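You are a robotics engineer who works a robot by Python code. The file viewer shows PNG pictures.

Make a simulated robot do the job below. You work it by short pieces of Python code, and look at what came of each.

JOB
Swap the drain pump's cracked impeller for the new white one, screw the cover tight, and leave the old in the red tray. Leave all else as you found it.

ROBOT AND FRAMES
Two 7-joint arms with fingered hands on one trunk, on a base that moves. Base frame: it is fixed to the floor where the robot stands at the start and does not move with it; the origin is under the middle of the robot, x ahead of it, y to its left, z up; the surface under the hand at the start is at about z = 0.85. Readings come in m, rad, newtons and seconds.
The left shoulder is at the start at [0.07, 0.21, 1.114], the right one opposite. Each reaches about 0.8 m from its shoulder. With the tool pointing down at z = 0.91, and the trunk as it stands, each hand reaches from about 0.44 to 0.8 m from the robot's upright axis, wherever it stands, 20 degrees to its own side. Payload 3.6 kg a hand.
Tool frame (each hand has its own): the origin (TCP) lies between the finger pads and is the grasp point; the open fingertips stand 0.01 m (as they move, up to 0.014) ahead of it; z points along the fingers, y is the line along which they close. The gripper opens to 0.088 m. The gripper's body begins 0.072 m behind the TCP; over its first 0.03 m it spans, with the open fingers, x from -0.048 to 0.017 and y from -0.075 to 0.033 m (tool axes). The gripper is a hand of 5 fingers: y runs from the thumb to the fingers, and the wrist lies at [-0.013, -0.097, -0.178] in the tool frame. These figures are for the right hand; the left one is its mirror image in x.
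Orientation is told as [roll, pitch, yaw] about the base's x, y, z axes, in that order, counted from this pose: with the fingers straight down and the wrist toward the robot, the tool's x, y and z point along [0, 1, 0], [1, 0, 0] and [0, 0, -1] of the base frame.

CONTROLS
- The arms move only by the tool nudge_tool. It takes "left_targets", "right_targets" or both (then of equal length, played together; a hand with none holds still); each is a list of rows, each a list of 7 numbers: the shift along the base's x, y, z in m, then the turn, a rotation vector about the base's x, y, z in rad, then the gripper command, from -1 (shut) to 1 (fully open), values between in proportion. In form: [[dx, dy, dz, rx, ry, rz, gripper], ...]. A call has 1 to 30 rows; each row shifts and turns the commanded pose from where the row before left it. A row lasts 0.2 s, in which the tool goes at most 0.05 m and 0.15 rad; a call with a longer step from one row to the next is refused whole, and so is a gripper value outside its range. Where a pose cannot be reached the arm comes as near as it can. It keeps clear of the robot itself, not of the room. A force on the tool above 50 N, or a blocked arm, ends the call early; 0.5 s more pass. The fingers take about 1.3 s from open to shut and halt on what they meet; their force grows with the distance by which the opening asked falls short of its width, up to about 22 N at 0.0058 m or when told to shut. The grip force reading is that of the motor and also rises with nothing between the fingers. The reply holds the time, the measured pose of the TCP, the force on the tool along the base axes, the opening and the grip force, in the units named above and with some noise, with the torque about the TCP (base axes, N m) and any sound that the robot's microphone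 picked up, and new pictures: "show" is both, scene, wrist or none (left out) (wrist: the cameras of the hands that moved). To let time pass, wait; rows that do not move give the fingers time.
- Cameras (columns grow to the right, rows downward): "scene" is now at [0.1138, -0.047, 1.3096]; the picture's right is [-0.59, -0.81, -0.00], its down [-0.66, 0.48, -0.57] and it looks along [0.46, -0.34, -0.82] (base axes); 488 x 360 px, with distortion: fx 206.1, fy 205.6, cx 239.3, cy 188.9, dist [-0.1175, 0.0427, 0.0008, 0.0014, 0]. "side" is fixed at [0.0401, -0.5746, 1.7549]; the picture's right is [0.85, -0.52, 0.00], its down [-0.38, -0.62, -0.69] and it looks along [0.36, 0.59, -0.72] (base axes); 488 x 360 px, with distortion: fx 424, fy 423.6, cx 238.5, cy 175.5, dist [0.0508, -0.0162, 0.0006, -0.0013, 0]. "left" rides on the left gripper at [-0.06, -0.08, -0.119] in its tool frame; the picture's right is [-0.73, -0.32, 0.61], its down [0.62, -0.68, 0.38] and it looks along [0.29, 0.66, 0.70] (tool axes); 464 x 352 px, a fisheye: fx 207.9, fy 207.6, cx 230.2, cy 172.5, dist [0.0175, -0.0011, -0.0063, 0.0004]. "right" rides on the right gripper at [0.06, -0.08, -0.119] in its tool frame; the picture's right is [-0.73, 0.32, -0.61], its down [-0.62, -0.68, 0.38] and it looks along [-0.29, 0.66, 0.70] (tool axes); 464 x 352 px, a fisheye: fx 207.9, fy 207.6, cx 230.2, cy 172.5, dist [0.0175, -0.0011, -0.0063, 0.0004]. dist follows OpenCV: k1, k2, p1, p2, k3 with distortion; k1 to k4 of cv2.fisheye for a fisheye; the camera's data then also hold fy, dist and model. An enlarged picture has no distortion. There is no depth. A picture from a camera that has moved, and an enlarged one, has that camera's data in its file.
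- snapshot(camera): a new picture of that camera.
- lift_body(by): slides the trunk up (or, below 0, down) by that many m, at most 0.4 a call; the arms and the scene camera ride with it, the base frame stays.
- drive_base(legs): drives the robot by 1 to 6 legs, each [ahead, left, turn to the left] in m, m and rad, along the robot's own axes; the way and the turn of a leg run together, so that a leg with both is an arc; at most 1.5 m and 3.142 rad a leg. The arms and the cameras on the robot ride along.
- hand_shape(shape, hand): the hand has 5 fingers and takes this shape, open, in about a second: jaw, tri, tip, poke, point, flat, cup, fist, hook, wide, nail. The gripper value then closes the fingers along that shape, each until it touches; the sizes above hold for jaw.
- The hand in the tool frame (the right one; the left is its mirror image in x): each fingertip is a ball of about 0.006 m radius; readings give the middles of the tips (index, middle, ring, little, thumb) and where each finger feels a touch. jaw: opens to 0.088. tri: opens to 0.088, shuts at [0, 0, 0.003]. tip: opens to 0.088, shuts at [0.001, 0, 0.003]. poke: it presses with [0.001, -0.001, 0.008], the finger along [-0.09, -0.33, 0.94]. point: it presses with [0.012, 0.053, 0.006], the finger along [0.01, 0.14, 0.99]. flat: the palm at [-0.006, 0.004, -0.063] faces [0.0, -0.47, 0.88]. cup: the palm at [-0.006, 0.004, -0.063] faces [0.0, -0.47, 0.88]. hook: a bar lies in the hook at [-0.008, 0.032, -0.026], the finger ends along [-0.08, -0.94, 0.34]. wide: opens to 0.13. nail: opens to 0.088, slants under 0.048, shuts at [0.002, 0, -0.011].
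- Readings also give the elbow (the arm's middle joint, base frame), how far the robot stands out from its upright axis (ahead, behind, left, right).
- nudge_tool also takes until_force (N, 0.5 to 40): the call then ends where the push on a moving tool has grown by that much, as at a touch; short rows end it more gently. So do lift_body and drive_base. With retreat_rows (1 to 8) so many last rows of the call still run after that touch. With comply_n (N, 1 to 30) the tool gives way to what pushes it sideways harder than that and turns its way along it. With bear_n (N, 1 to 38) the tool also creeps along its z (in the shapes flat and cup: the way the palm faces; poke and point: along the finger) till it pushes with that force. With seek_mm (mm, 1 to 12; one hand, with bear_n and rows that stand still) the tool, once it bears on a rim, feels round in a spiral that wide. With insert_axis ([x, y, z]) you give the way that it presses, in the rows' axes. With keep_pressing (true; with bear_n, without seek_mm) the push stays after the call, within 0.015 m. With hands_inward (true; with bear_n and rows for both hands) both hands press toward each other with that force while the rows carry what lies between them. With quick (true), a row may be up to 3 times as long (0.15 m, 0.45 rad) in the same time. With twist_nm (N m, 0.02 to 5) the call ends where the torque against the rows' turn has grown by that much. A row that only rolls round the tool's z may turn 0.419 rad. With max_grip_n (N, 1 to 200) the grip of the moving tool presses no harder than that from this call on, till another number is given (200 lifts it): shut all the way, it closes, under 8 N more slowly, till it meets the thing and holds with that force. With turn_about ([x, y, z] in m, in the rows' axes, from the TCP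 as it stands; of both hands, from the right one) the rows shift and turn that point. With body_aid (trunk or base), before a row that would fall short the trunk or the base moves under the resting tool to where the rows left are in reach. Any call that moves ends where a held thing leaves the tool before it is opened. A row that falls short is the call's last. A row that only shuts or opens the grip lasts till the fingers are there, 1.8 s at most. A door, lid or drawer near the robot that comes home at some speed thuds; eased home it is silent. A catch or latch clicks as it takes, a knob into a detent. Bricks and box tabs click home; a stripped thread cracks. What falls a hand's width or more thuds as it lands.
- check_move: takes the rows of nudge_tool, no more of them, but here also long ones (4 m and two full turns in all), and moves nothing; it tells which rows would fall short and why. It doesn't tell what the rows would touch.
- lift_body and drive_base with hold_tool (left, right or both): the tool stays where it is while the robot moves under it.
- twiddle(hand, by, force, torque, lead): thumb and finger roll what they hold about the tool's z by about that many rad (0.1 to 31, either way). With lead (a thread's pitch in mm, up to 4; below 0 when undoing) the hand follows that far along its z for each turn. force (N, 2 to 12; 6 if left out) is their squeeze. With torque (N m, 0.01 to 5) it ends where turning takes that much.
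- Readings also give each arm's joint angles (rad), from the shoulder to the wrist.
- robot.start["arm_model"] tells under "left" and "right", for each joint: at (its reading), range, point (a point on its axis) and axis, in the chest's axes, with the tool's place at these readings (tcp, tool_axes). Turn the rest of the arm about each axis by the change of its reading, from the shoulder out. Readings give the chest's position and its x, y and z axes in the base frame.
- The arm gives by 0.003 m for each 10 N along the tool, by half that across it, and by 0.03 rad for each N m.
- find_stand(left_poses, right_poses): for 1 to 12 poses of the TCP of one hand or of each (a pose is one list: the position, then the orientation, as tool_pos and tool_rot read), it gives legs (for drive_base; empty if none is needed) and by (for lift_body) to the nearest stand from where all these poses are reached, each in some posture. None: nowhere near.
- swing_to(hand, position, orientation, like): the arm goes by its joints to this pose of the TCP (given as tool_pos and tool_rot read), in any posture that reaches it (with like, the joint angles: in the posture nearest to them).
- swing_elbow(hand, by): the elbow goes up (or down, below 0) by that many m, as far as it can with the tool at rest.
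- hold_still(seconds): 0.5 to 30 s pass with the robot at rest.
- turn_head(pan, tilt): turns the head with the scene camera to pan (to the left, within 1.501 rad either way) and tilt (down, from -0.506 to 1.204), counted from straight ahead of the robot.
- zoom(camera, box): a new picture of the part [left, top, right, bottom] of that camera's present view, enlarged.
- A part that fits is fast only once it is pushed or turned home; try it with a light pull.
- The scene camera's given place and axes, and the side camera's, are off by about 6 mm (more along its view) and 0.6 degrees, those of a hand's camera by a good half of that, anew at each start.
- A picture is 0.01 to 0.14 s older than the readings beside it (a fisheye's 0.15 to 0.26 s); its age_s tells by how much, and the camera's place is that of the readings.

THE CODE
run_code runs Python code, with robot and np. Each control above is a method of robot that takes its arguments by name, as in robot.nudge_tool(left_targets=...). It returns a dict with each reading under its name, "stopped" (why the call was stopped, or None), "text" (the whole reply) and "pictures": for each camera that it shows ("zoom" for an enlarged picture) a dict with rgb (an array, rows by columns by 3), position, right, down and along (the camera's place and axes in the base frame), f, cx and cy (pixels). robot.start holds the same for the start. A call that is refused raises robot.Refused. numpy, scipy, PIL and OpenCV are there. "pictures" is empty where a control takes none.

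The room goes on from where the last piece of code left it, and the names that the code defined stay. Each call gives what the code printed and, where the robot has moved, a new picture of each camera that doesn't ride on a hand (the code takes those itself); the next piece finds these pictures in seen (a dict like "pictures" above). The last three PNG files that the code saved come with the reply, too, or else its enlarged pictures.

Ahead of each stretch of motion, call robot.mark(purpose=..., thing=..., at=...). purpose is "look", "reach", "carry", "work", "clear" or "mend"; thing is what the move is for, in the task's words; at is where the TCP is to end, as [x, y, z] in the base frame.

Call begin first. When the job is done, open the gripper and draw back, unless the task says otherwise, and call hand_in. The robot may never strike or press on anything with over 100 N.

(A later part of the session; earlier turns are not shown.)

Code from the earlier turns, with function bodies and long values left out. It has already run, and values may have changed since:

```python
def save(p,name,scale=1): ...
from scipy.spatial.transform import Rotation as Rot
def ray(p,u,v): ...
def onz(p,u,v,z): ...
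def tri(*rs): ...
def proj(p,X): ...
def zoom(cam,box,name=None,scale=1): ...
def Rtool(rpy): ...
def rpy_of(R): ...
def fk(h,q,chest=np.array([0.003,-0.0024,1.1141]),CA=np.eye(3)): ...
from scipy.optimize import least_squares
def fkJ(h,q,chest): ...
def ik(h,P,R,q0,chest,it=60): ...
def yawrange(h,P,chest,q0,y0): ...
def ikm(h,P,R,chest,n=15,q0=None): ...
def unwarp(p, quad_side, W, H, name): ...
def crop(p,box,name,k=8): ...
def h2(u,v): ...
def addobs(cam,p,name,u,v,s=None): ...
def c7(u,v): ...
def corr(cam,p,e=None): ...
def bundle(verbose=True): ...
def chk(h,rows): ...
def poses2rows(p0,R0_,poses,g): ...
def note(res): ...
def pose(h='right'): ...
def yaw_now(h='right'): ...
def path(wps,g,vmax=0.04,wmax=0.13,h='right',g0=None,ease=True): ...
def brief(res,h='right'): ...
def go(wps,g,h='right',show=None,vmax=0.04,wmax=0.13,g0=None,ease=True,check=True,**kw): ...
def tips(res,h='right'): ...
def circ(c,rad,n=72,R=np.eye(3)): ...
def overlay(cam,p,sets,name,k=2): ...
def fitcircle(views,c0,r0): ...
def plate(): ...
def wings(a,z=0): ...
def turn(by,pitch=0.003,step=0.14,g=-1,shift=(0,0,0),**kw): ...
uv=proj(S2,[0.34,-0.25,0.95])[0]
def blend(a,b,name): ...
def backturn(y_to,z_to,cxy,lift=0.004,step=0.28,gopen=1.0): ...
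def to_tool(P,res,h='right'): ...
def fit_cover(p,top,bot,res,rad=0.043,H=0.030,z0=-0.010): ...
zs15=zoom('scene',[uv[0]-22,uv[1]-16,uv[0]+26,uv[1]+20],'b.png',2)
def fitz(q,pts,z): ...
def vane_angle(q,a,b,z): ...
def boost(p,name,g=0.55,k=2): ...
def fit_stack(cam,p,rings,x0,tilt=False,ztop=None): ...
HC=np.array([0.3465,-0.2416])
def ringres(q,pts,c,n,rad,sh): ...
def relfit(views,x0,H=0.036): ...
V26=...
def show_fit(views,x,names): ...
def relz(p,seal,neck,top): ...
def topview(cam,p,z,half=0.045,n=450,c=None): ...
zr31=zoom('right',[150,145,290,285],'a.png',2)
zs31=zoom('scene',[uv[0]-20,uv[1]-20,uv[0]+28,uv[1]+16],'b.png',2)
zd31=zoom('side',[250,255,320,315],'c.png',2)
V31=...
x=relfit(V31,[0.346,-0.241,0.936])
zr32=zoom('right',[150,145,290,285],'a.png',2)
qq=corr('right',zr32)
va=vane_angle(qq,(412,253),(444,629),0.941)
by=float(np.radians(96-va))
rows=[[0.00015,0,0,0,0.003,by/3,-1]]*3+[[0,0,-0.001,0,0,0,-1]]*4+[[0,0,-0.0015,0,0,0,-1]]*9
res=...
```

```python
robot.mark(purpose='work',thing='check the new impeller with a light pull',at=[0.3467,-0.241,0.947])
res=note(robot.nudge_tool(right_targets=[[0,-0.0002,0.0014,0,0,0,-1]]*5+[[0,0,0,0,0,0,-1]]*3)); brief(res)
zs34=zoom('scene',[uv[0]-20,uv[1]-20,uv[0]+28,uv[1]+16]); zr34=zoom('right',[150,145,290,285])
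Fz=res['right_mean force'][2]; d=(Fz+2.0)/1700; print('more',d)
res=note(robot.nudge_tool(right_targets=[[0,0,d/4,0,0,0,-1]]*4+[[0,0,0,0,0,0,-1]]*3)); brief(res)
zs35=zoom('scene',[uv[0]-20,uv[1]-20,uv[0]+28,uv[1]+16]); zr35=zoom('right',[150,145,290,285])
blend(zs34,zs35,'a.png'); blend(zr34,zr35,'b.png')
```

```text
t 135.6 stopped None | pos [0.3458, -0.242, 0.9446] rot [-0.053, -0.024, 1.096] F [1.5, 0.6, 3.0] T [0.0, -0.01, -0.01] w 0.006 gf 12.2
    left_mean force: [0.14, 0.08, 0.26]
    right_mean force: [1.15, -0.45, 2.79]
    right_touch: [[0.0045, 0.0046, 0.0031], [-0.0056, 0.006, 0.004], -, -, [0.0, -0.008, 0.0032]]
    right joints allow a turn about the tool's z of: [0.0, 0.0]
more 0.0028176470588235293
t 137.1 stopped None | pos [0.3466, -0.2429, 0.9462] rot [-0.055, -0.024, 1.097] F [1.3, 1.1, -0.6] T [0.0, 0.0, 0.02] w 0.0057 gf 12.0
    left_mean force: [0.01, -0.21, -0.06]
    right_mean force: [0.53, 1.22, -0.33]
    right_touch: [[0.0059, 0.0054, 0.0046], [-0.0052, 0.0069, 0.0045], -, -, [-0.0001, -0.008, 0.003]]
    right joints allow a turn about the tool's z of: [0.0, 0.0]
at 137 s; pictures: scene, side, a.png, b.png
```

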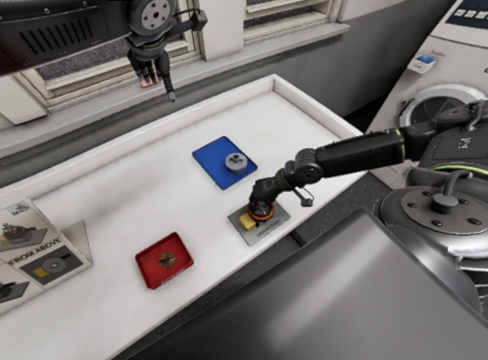

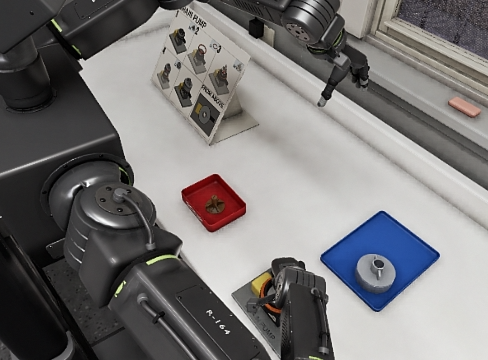

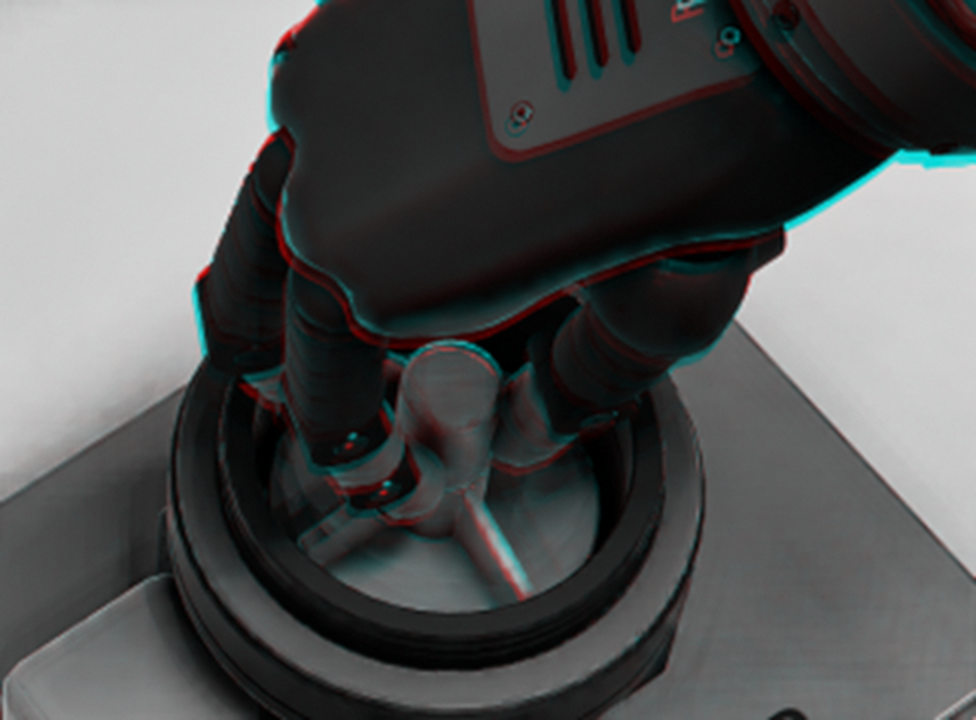

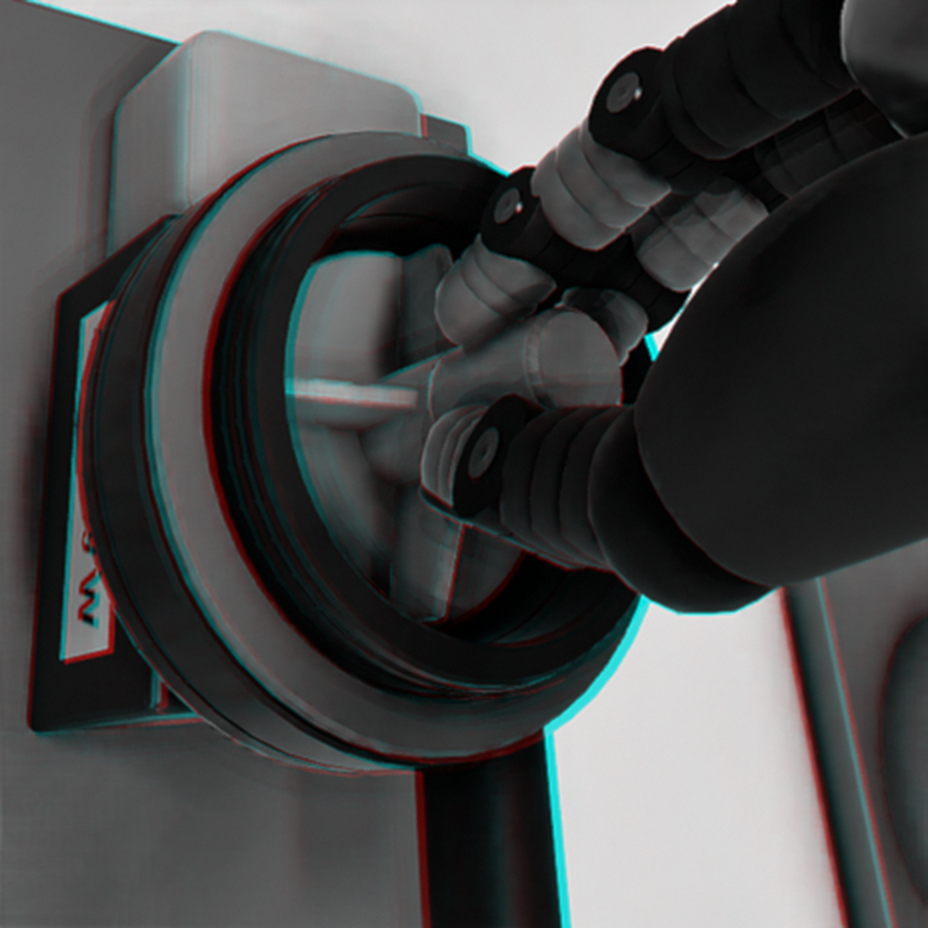

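```python
robot.mark(purpose='work',thing='seat the new impeller on its shaft',at=[0.3466,-0.2422,0.9445])
res=note(robot.nudge_tool(right_targets=[[0,0.0002,-0.001,0,0,0.02,-1]]*4+[[0,0,0,0,0,0,-1]]*2)); brief(res)
robot.mark(purpose='clear',thing='new white impeller',at=[0.37,-0.245,1.01])
res=note(robot.nudge_tool(right_targets=[[0,0,0.0015,0,0,0,-0.4],[0,0,0,0,0,0,-0.4]])); brief(res)
res=go([[0.3468,-0.2422,0.975,1.17],[0.375,-0.247,1.005,1.1],[0.46,-0.265,1.01,0.9]],-0.3,vmax=0.03)
zs36=zoom('scene',[uv[0]-22,uv[1]-16,uv[0]+26,uv[1]+20],'a.png',2)
blend(zs15,zs36,'b.png')
zd36=zoom('side',[252,272,312,317],'c.png',2)
```

```text
t 138.4 stopped None | pos [0.3467, -0.2411, 0.9439] rot [-0.049, -0.021, 1.168] F [-2.2, -0.8, 7.0] T [-0.01, -0.03, 0.0] w 0.006 gf 12.1
    left_mean force: [-0.02, 0.02, -0.27]
    right_mean force: [-1.44, -0.42, 6.22]
    right_touch: [[0.0047, 0.0053, 0.005], [-0.0059, 0.0064, 0.0043], -, -, [0.0002, -0.0077, 0.0027]]
    right joints allow a turn about the tool's z of: [0.0, -3.491]
t 139.4 stopped None | pos [0.3459, -0.2414, 0.9443] rot [-0.049, -0.021, 1.168] F [-0.4, 0.7, 0.3] T [0.01, 0.01, 0.0] w 0.0186 gf 0.1
    right joints allow a turn about the tool's z of: [0.0, -3.491]
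t 141.4 stopped None | pos [0.4606, -0.2658, 1.0092] rot [0.001, 0.001, 0.903] F [-1.4, -0.9, 0.1] T [-0.01, 0.01, 0.02] w 0.0292 gf 0.0
    right joints allow a turn about the tool's z of: [1.396, -1.92]
at 141 s; pictures: scene, side, a.png, b.png, c.png
```

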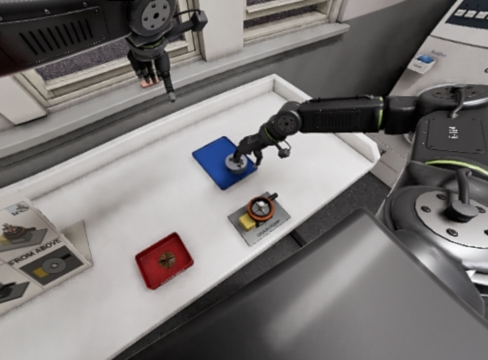

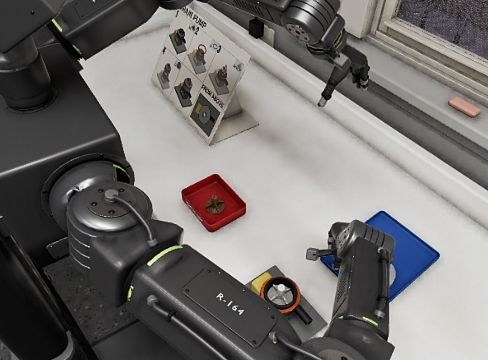

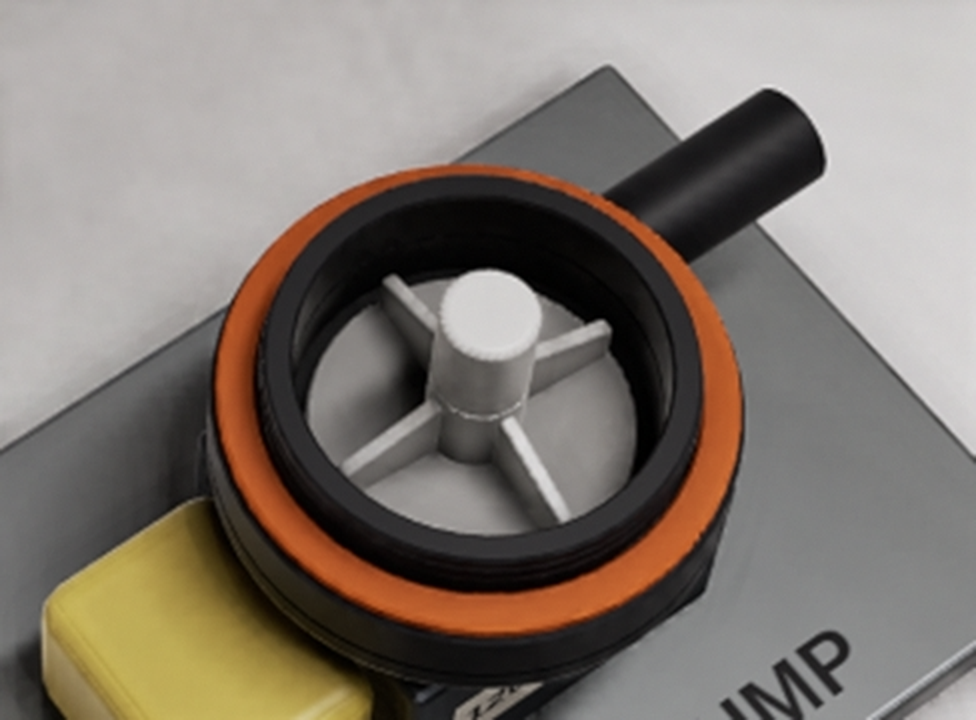

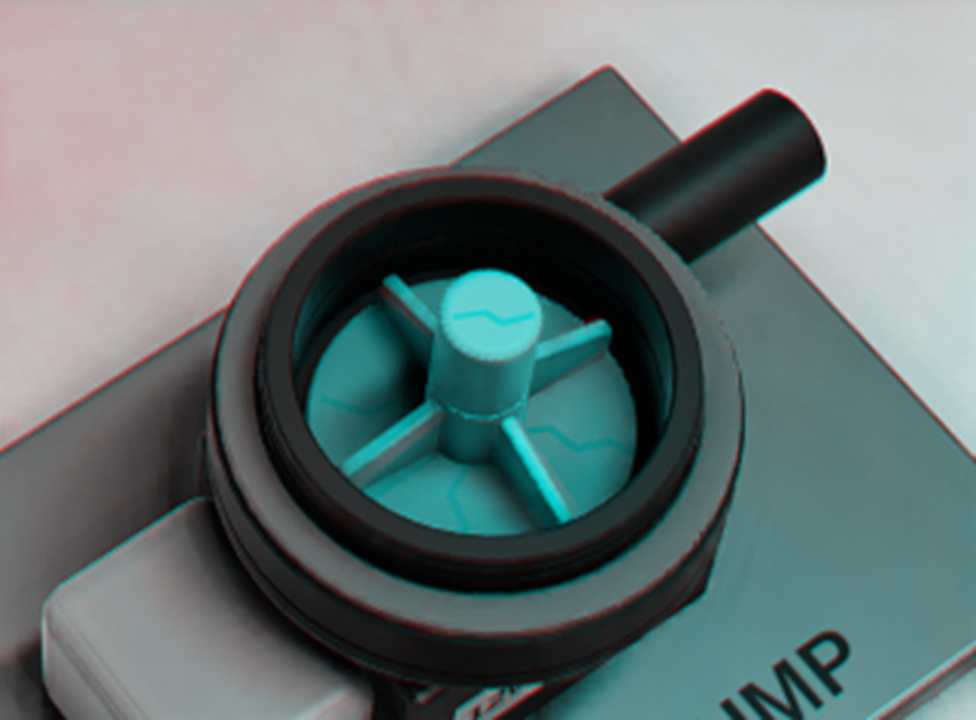

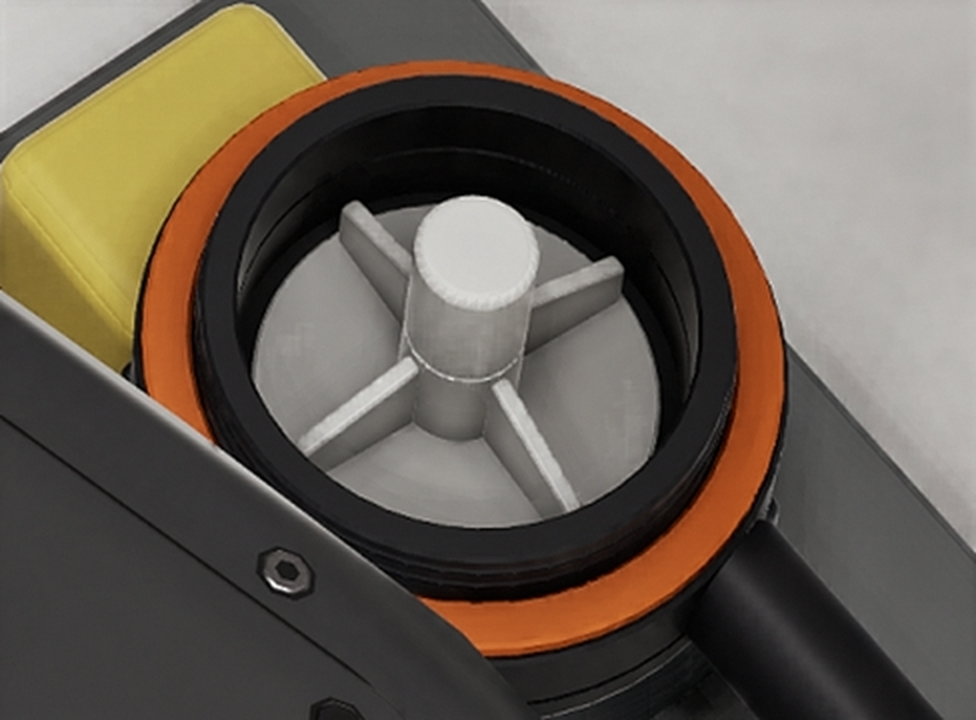

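```python
CV=np.array([0.5882,-0.2912])
yg=1.0
G=CV+0.0018*np.array([np.cos(yg),np.sin(yg)])
robot.mark(purpose='reach',thing='drain pump cover',at=[float(G[0]),float(G[1]),0.874])
note(robot.hand_shape(shape='wide',hand='right'))
res=go([[0.55,-0.283,0.975,0.97],[G[0],G[1],0.925,yg],[G[0],G[1],0.905,yg]],1,vmax=0.03,show='wrist',max_grip_n=200)
if res:
    print(res['right_joint angles'])
    zr37=zoom('right',[130,135,290,300],'a.png',2); RES37=res
    print(chk('right',[[0,0,-0.031,0,0,0,1]]))
```

```text
t 144.4 stopped None | pos [0.5886, -0.2887, 0.9041] rot [0.004, 0.002, 1.003] F [1.0, -0.2, -0.6] T [-0.01, -0.01, -0.01] w 0.1294 gf 0.0
    right joints allow a turn about the tool's z of: [0.349, -0.349]
[1.094, 0.782, -1.529, 0.986, 2.101, -0.763, -1.175]
every row is in reach
at 144 s; pictures: scene, side, a.png
```

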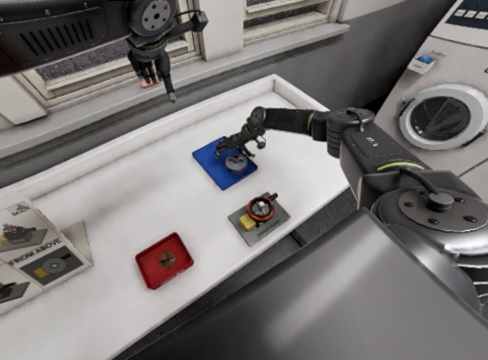

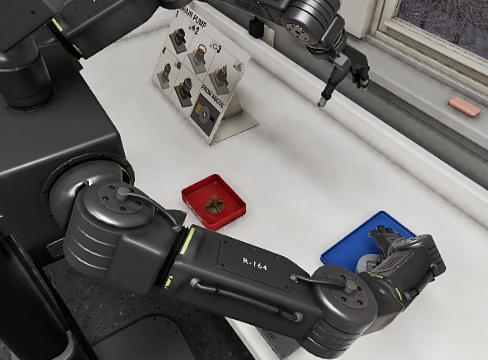

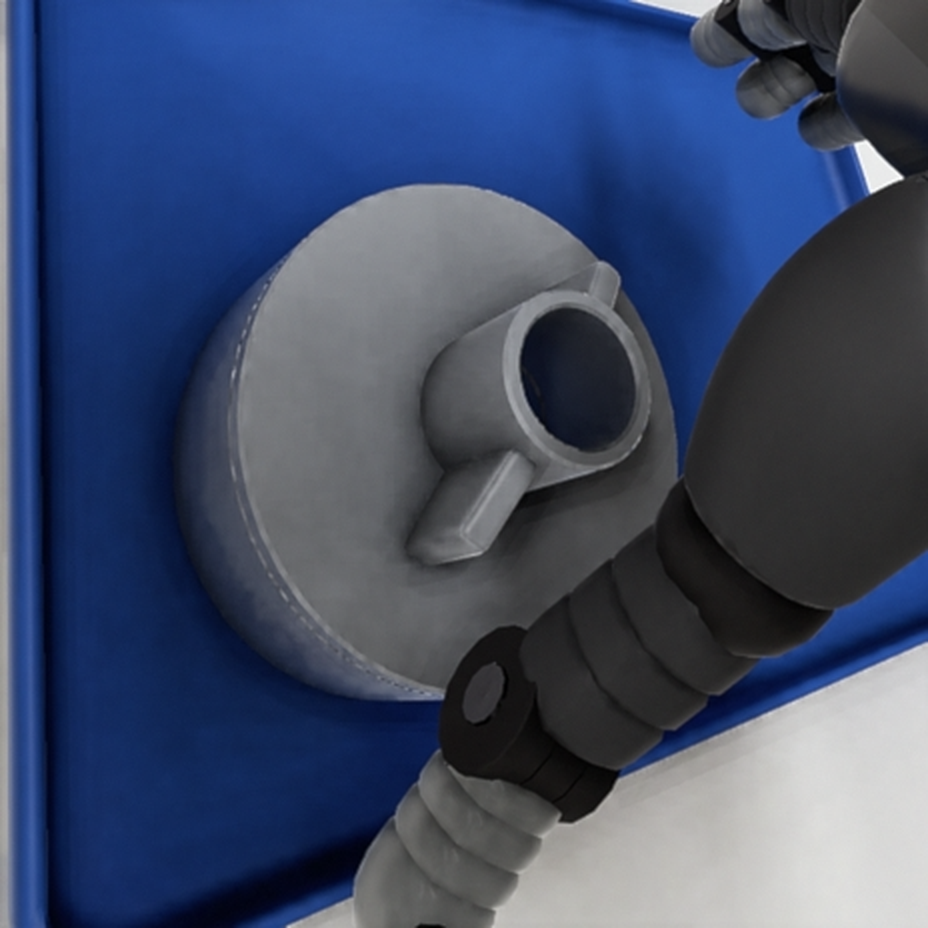

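```python
top37=[(232,420),(262,290),(330,215),(430,183),(540,215),(625,290),(678,450),(265,575),(340,655),(430,694)]
bot37=[(174,460),(195,555),(260,655),(350,698)]
x,e=fit_stack('right',zr37,[(top37,0.0428,0),(bot37,0.0428,0.030)],[0.588,-0.291,0.886],ztop=0.8858); print(x,e)
x2,e=fit_stack('right',zr37,[(top37,0.0428,0),(bot37,0.0428,0.030)],[0.588,-0.291,0.886],tilt=True); print(x2,e)
cv=0.5*(x[:2]+CV)
G=cv+0.0018*np.array([np.cos(yg),np.sin(yg)]); print(G)
res=go([[G[0],G[1],0.8735,yg]],0.85,g0=1,vmax=0.012)
res=note(robot.nudge_tool(right_targets=[[0,0,0,0,0,0,-1]]*4,show='wrist')); brief(res); print(res['right_fingertips'])
zr38=zoom('right',[130,135,290,300],'a.png',2); RES38=res
```

```text
[ 0.5858 -0.2919  0.8858  0.     -0.0001] 0.001347586854788467
[ 0.5857 -0.2917  0.8849 -0.0015 -0.0418] 0.0006606039635350114
[ 0.588 -0.29 ]
t 146.5 stopped None | pos [0.5886, -0.2893, 0.8752] rot [-0.006, 0.002, 1.004] F [-0.4, 0.4, 0.1] T [-0.01, -0.02, 0.03] w 0.1206 gf 0.1
    right joints allow a turn about the tool's z of: [0.349, -0.349]
t 149.1 stopped None | pos [0.5899, -0.2887, 0.8769] rot [-0.006, 0.0, 1.004] F [0.6, -0.8, 3.4] T [0.02, 0.01, -0.01] w 0.0756 gf 22.4
    left_mean force: [-0.07, 0.08, 0.02]
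    right_mean force: [0.03, 0.03, 0.45]
    right_touch: [[0.0061, 0.039, -0.0096], [-0.0088, 0.0383, 0.0037], -, -, [0.0007, -0.0449, -0.0087]]
    right joints allow a turn about the tool's z of: [0.349, -0.349]
[[0.0049, 0.0466, 0.0032], [-0.0098, 0.0423, 0.003], [-0.0237, 0.0393, 0.0], [-0.0363, 0.0409, -0.0123], [-0.0003, -0.0487, 0.0006]]
at 149 s; pictures: scene, side, a.png
```

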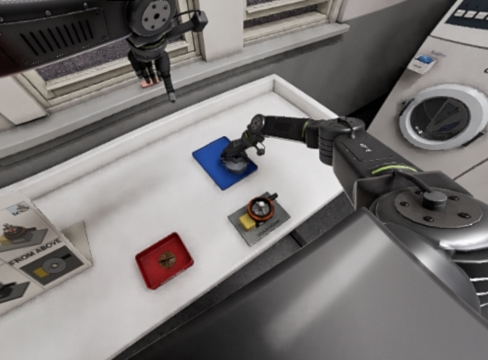

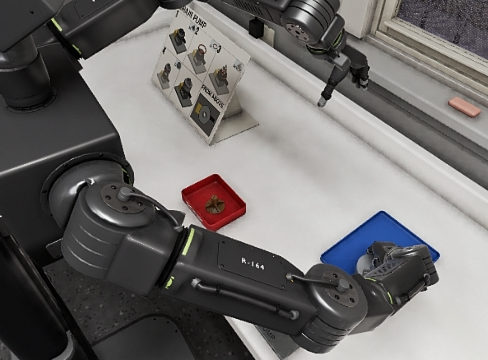

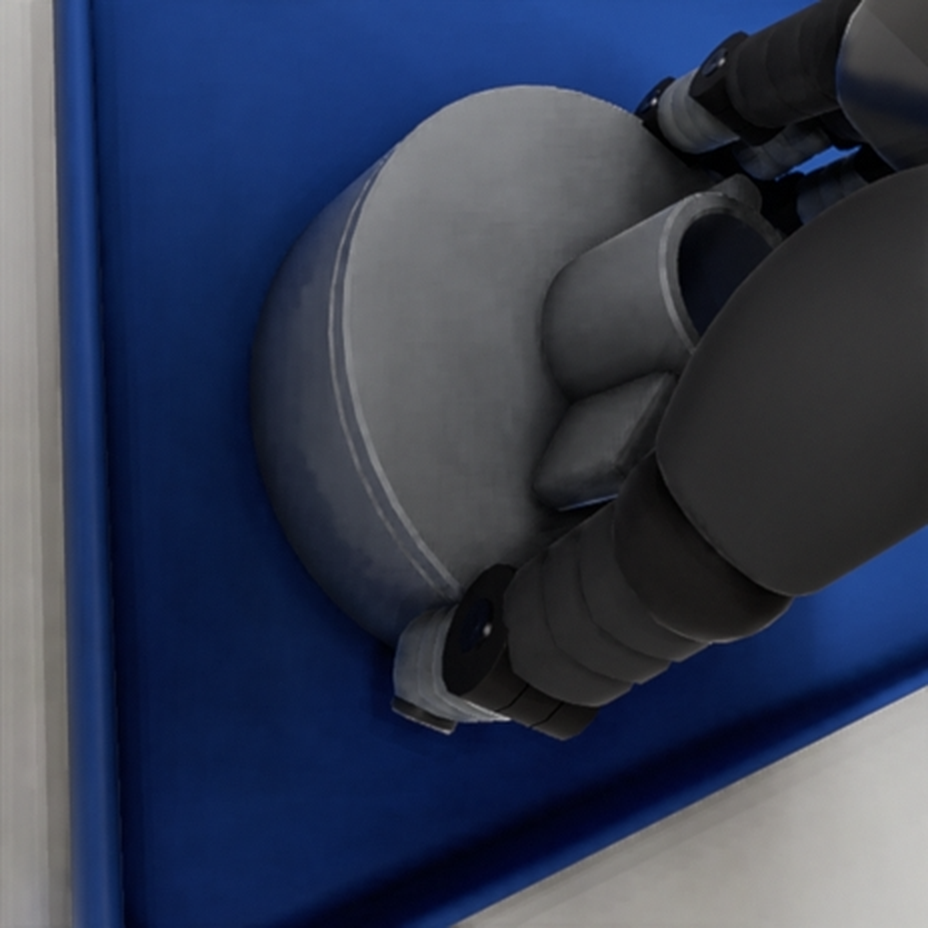

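```python
yp=1.98
PC=np.array([0.3468,-0.2418])+0.0025*np.array([np.cos(yp),np.sin(yp)])
robot.mark(purpose='carry',thing='drain pump cover',at=[float(PC[0]),float(PC[1]),0.959])
res=go([[0.587,-0.288,0.915,1.0],[0.53,-0.277,0.985,1.2],[0.41,-0.252,1.012,1.75],[PC[0]+0.004,PC[1]-0.001,1.0,yp],[PC[0],PC[1],0.972,yp]],-1,vmax=0.03,wmax=0.11,show='wrist')
print(res['right_fingertips'],res['right_joint angles'])
zr39=zoom('right',[130,135,290,300],'a.png',2); RES39=res
zs39=zoom('scene',[uv[0]-20,uv[1]-20,uv[0]+28,uv[1]+16],'b.png',2)
zd39=zoom('side',[250,255,320,315],'c.png',2)
```

```text
t 152.6 stopped None | pos [0.3451, -0.2402, 0.9701] rot [-0.004, -0.002, 1.978] F [0.6, 0.0, -0.8] T [0.03, 0.01, -0.02] w 0.0769 gf 22.4
    right_touch: [[0.0046, 0.0391, -0.0054], [-0.0095, 0.0388, 0.0038], [-0.0207, 0.0352, 0.001], -, [0.0009, -0.0448, -0.0082]]
    right joints allow a turn about the tool's z of: [0.873, -2.793]
[[0.0047, 0.0449, 0.0047], [-0.0084, 0.0424, 0.0042], [-0.0232, 0.038, 0.0018], [-0.0363, 0.0409, -0.0123], [-0.0003, -0.0487, 0.0006]] [1.134, 1.253, -1.628, 1.97, 1.944, -1.045, -1.513]
at 153 s; pictures: scene, side, a.png, b.png, c.png
```

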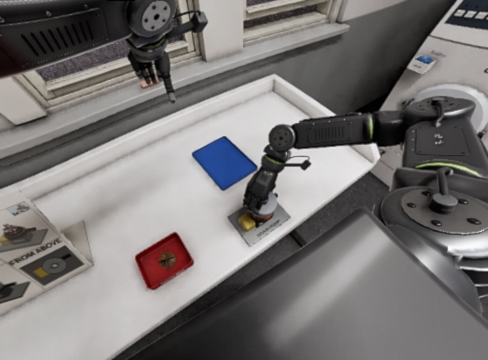

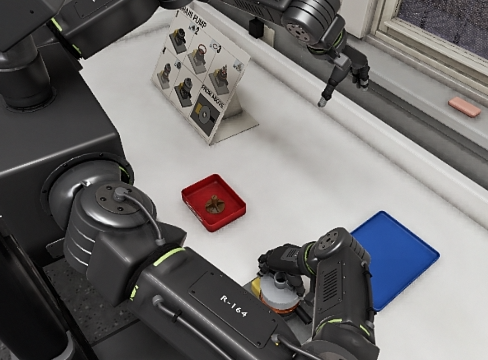

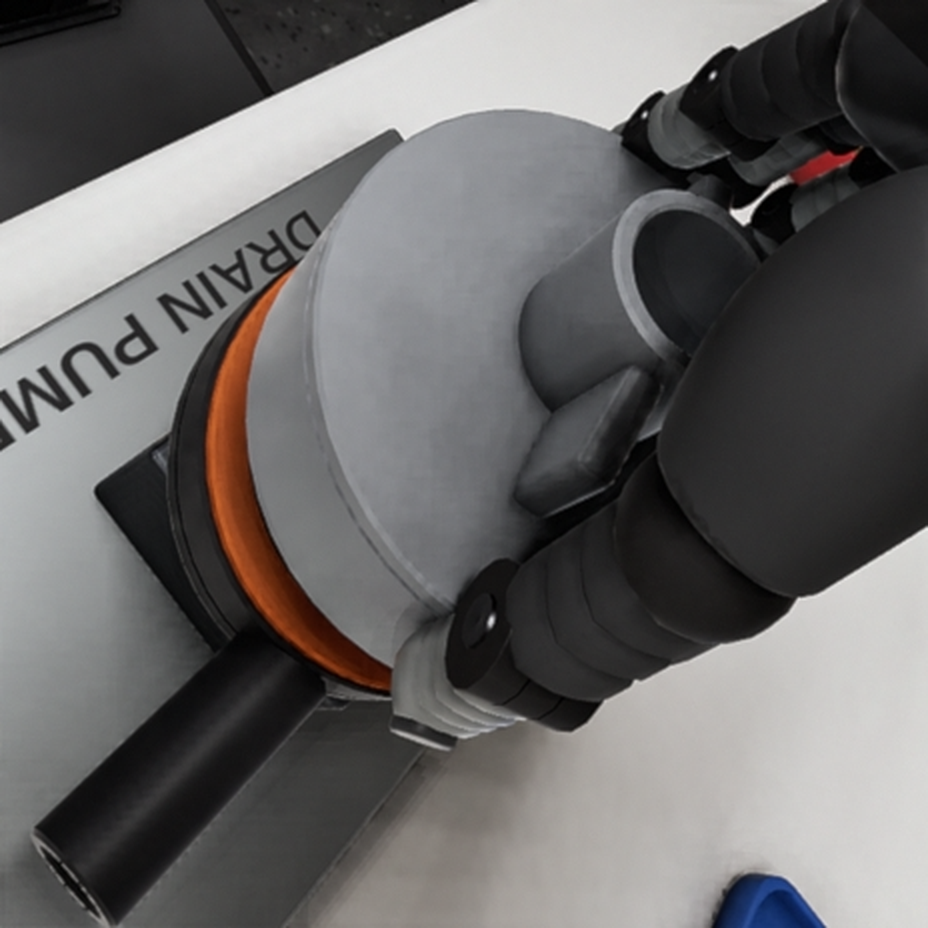

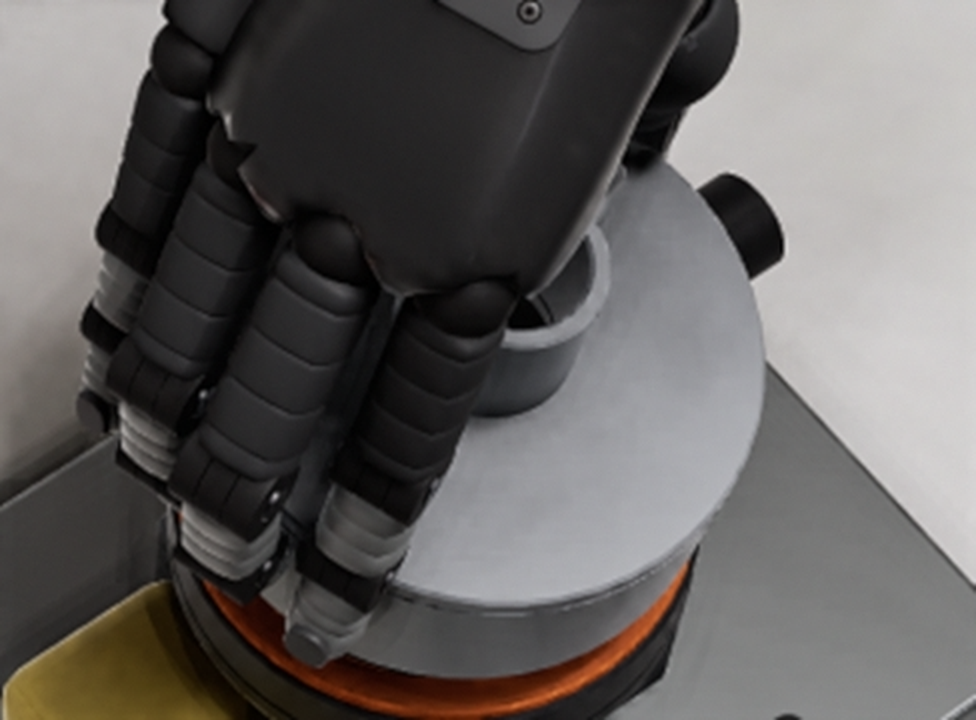

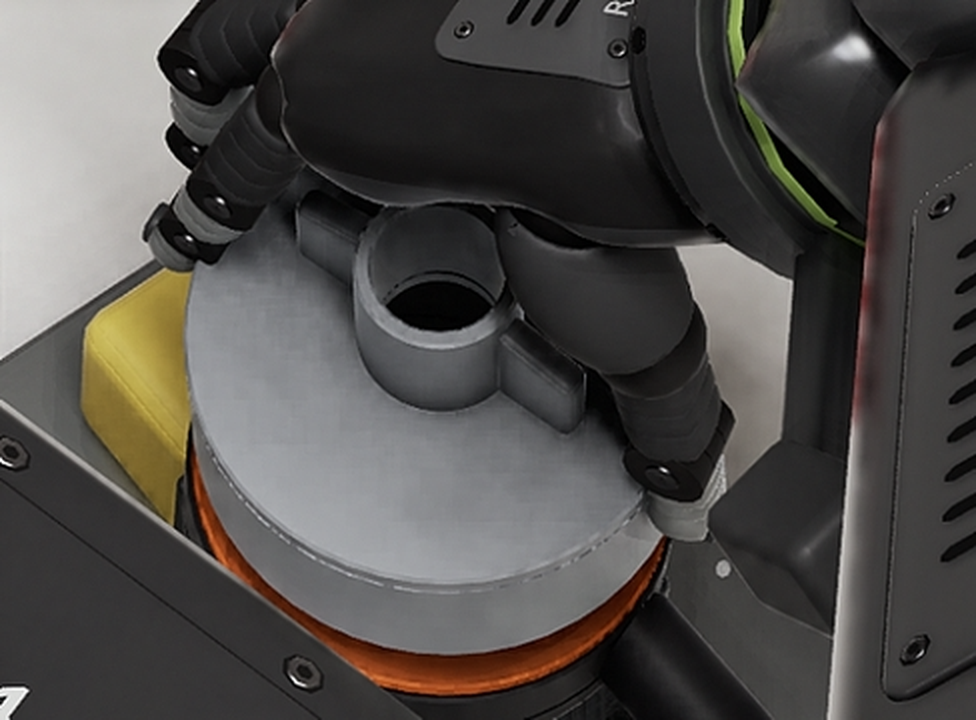

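```python
def coverfit(views,x0,verbose=True):
    Z=np.array([0,0,1.])
    def f(x):
        c=x[:3]; n=Rot.from_rotvec([x[3],x[4],0]).apply(Z); out=[]
        for i,(cam,p,d) in enumerate(views):
            q=corr(cam,p); sh=x[10+2*i:12+2*i]
            out+=ringres(q,d.get('seal',[]),np.r_[HC,0.930],Z,0.0422,sh)
            out+=ringres(q,d.get('bot',[]),c,n,x[5],sh)
            out+=ringres(q,d.get('top',[]),c+n*x[6],n,x[9],sh)
            out+=ringres(q,d.get('spout',[]),c+n*x[7],n,x[8],sh)
        return np.r_[out,(x[5]-0.0428)*1,(x[9]-0.0426)*1,(x[6]-0.030)*1,(x[7]-0.0565)*1,(x[8]-0.0138)*0.5,x[10:]*0.2]
    s=least_squares(f,np.r_[x0,0,0,0.0428,0.030,0.0565,0.0138,0.0426,np.zeros(2*len(views))])
    x=s.x; print('bottom c',x[:3],'off',x[:2]-HC,'tilt',x[3:5],'dims',x[5:10],'shifts',x[10:],'max',np.abs(s.fun).max(),'rms',s.fun.std())
    return x
def show_cover(views,x,names):
    for i,((cam,p,d),nm) in enumerate(zip(views,names)):
        q=corr(cam,p); s=-(x[10+2*i]*q['right']+x[11+2*i]*q['down']); Rn=Rot.from_rotvec([x[3],x[4],0]).as_matrix(); n=Rn[:,2]
        overlay(cam,p,[circ(np.r_[HC,0.93],0.0422)+s,circ(x[:3],x[5],R=Rn)+s,circ(x[:3]+n*x[6],x[9],R=Rn)+s,circ(x[:3]+n*x[7],x[8],36,R=Rn)+s],nm)
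V39=[('right',zr39,dict(top=[(500,109),(430,128),(370,172),(330,232),(310,320),(320,420),(365,520),(430,595),(600,125)],bot=[(246,420),(262,515),(310,600),(385,665),(258,335)],
        seal=[(206,455),(225,350),(265,292),(222,550),(280,635),(380,688)],spout=[(612,255),(630,203),(665,188),(715,200),(630,320),(665,362)])),
     ('scene',zs39,dict(top=[(660,160),(730,245),(765,370),(740,480),(670,560),(580,598),(490,608),(400,590)],bot=[(690,560),(620,630),(540,670),(470,678),(380,665)],
        spout=[(610,275),(595,228),(580,328),(520,350)],seal=[(205,585),(270,665),(360,705),(560,700),(640,632),(690,568)])),
     ('side',zd39,dict(top=[(186,340),(195,270),(205,440),(270,525),(350,570),(450,587),(550,565),(635,505)],bot=[(290,610),(370,645),(440,655),(530,640),(610,595),(660,540)],
        spout=[(355,275),(375,225),(375,325),(435,350),(495,325)],seal=V26[2][2]['seal']+[(600,640),(650,575)]))]
xc=coverfit(V39,[0.346,-0.241,0.948]); show_cover(V39,xc,['a.png','b.png','c.png'])
```

```text
bottom c [ 0.3463 -0.2417  0.9509] off [-0.0002 -0.0001] tilt [ 0.0446 -0.1332] dims [0.043  0.0299 0.0566 0.0133 0.0425] shifts [-0.0009 -0.0004  0.001  -0.0002  0.0001 -0.0001] max 0.0015166360504325904 rms 0.0004560756847328866
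at 153 s; pictures: a.png, b.png, c.png
```

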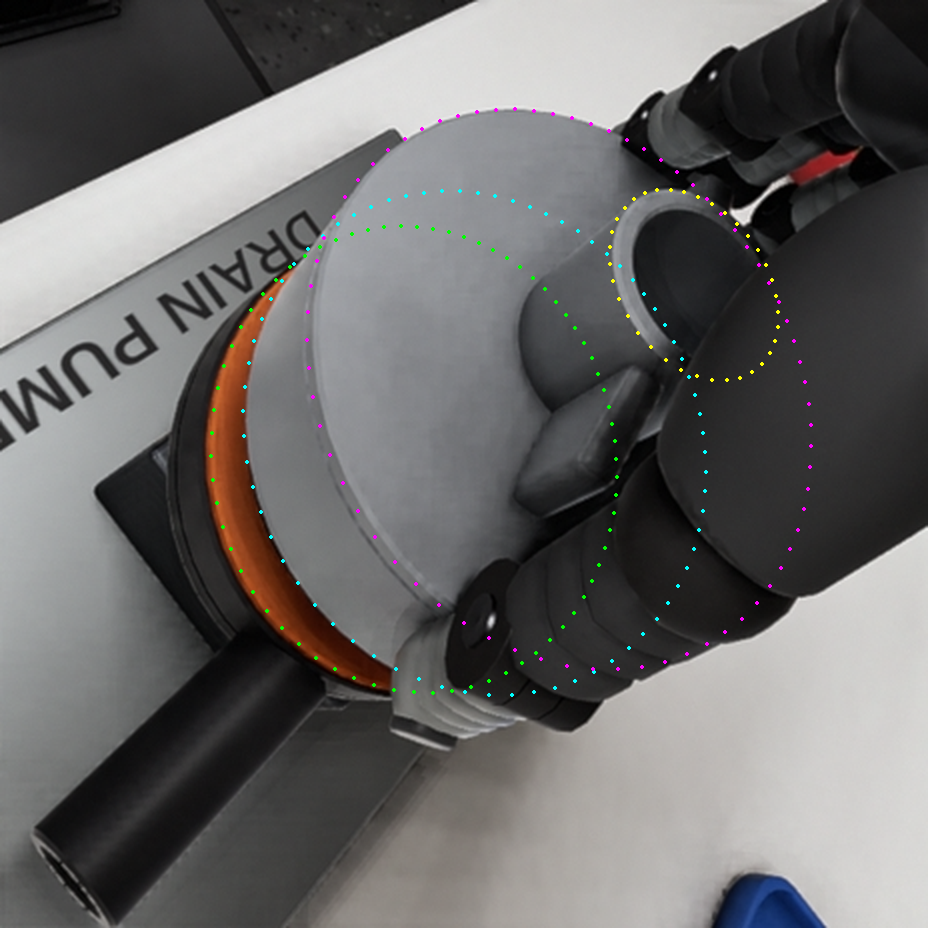

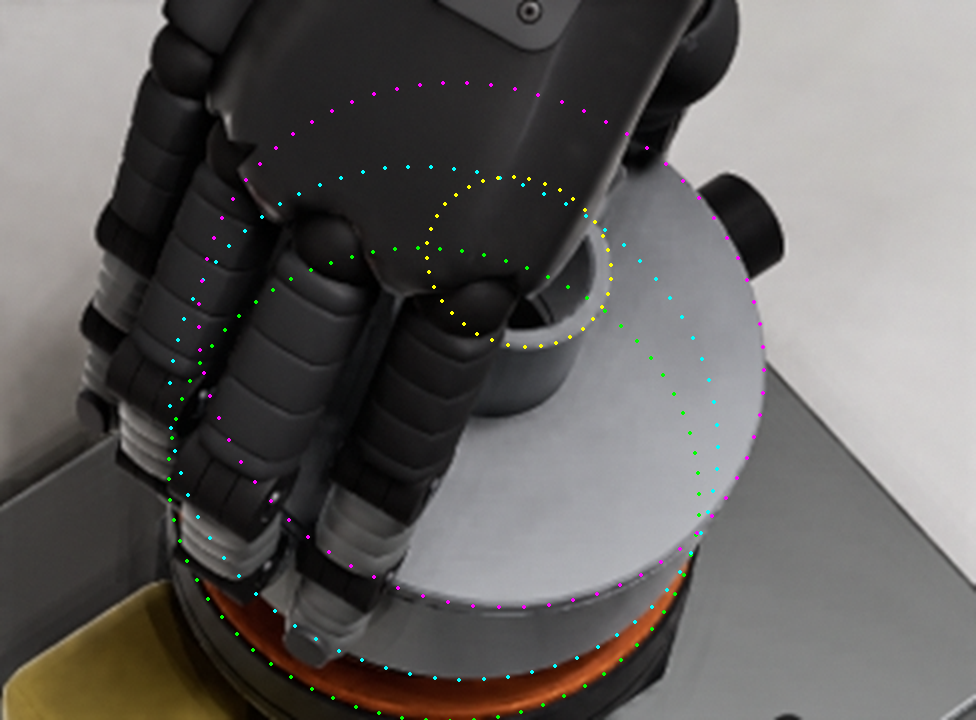

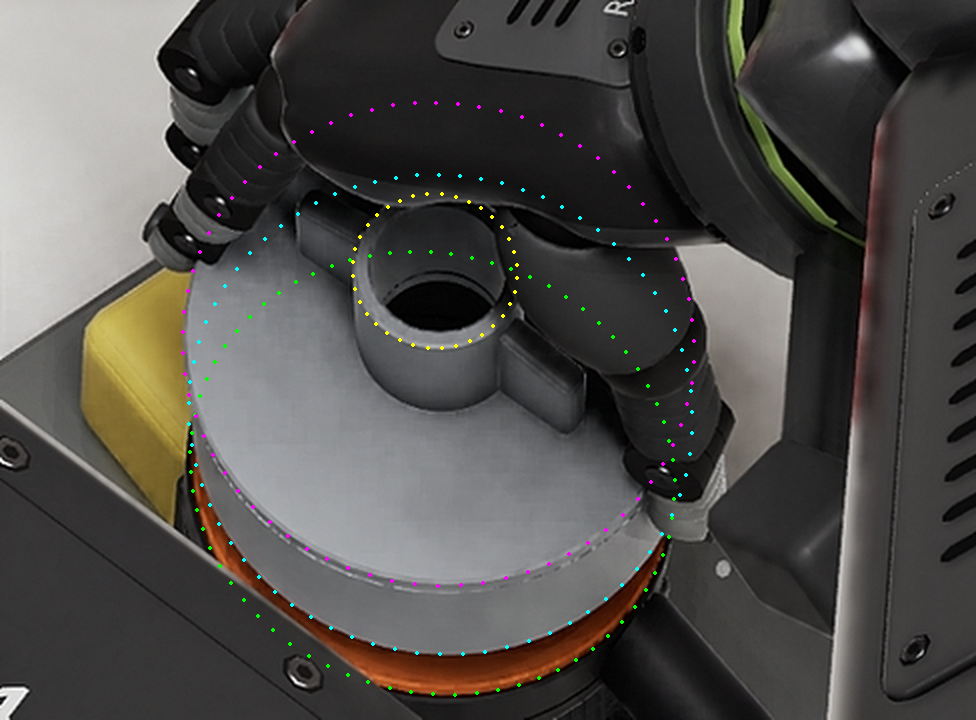

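```python
p,_=pose(); ab=[float(a) for a in (xc[:3]-p)]
n=4
rows=[[0.0002/n,0.0001/n,-0.006/n,-0.043/n,0.128/n,0,-1]]*n
res=note(robot.nudge_tool(right_targets=rows,turn_about=ab,until_force=3,show='wrist')); brief(res); print(res['right_fingertips'])
zr40=zoom('right',[130,135,290,300],'a.png',2); RES40=res
zs40=zoom('scene',[uv[0]-20,uv[1]-16,uv[0]+28,uv[1]+20],'b.png',2)
zd40=zoom('side',[250,255,320,315],'c.png',2)
```

```text
t 154.6 stopped None | pos [0.3474, -0.2415, 0.9642] rot [0.132, -0.01, 1.977] F [-0.7, 0.0, 0.3] T [-0.03, -0.03, 0.01] w 0.0769 gf 21.9
    right_touch: [[0.0052, 0.0386, -0.0062], [-0.009, 0.04, 0.004], [-0.0206, 0.0334, 0.0015], -, [0.0009, -0.0447, -0.0074]]
    right joints allow a turn about the tool's z of: [2.094, -2.269]
[[0.0047, 0.0449, 0.0047], [-0.0084, 0.0424, 0.0042], [-0.0231, 0.0369, 0.0006], [-0.0363, 0.0409, -0.0123], [-0.0003, -0.0487, 0.0006]]
at 155 s; pictures: scene, side, a.png, b.png, c.png
```

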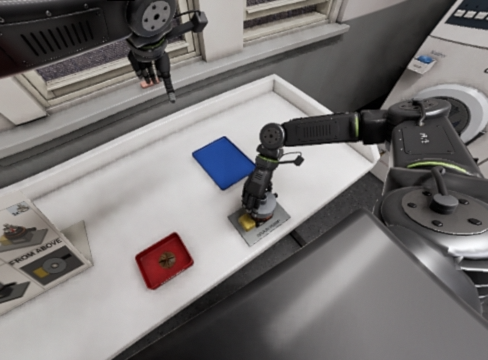

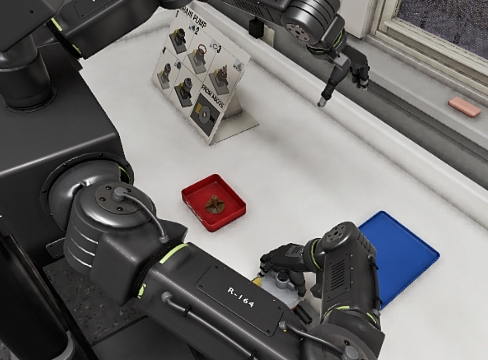

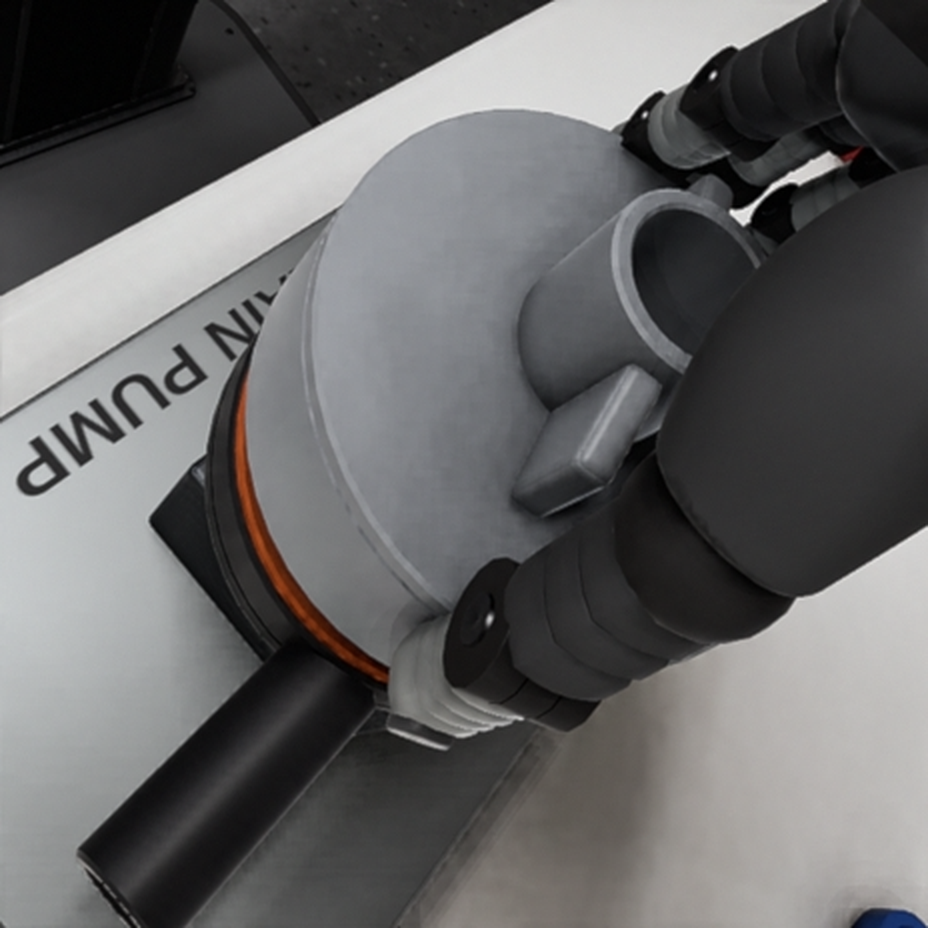

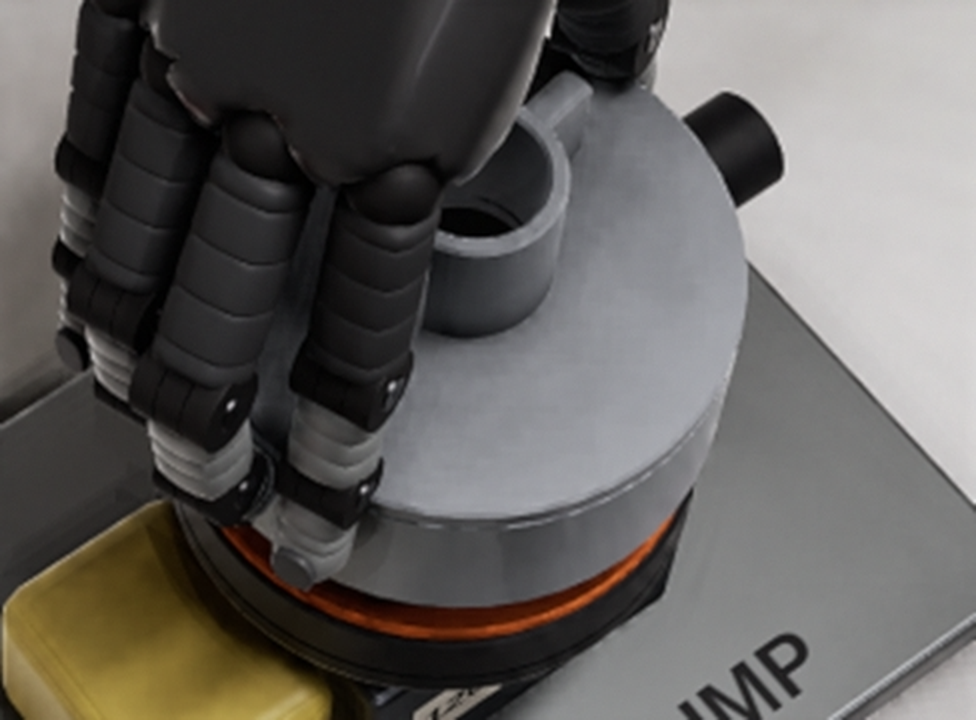

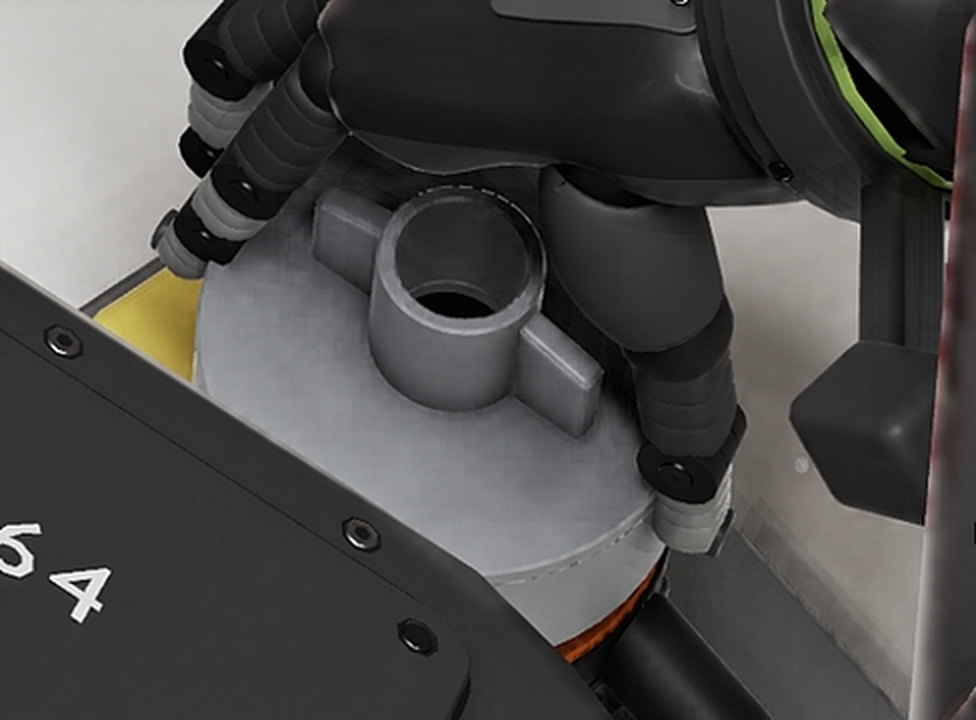

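```python
V40=[('right',zr40,dict(top=V39[0][2]['top'],bot=[(245,420),(261,515),(309,600),(385,667),(257,335)],spout=[(611,255),(629,203),(664,188),(714,200),(629,320),(664,362)],
        seal=[(235,440),(238,395),(247,530),(285,605),(335,655),(380,682)])),
     ('scene',zs40,dict(top=[(645,88),(715,168),(746,290),(722,400),(650,478),(560,515),(480,522),(390,508)],bot=[(680,500),(610,565),(540,596),(460,607),(360,595)],
        spout=[(570,185),(545,122),(540,235),(470,257)],seal=[(222,530),(290,595),(370,632),(460,641),(560,622),(650,550)])),
     ('side',zd40,dict(top=[(195,340),(207,265),(500,583),(580,560),(648,505)],bot=[(560,645),(620,605),(660,555)],
        spout=[(375,262),(400,207),(460,185),(520,205),(547,262),(520,315),(460,335),(400,315)],seal=[(600,640),(650,575),(572,660)]))]
xc=coverfit(V40,[0.346,-0.241,0.945]); show_cover(V40,xc,['a.png','b.png','c.png'])
```

```text
bottom c [ 0.3463 -0.2421  0.9444] off [-0.0002 -0.0005] tilt [-0.0031 -0.005 ] dims [0.0432 0.0298 0.0568 0.014  0.043 ] shifts [-0.0014 -0.0019  0.0008 -0.0005  0.0003 -0.0004] max 0.0010731650785315433 rms 0.00037621447164106413
at 155 s; pictures: a.png, b.png, c.png
```

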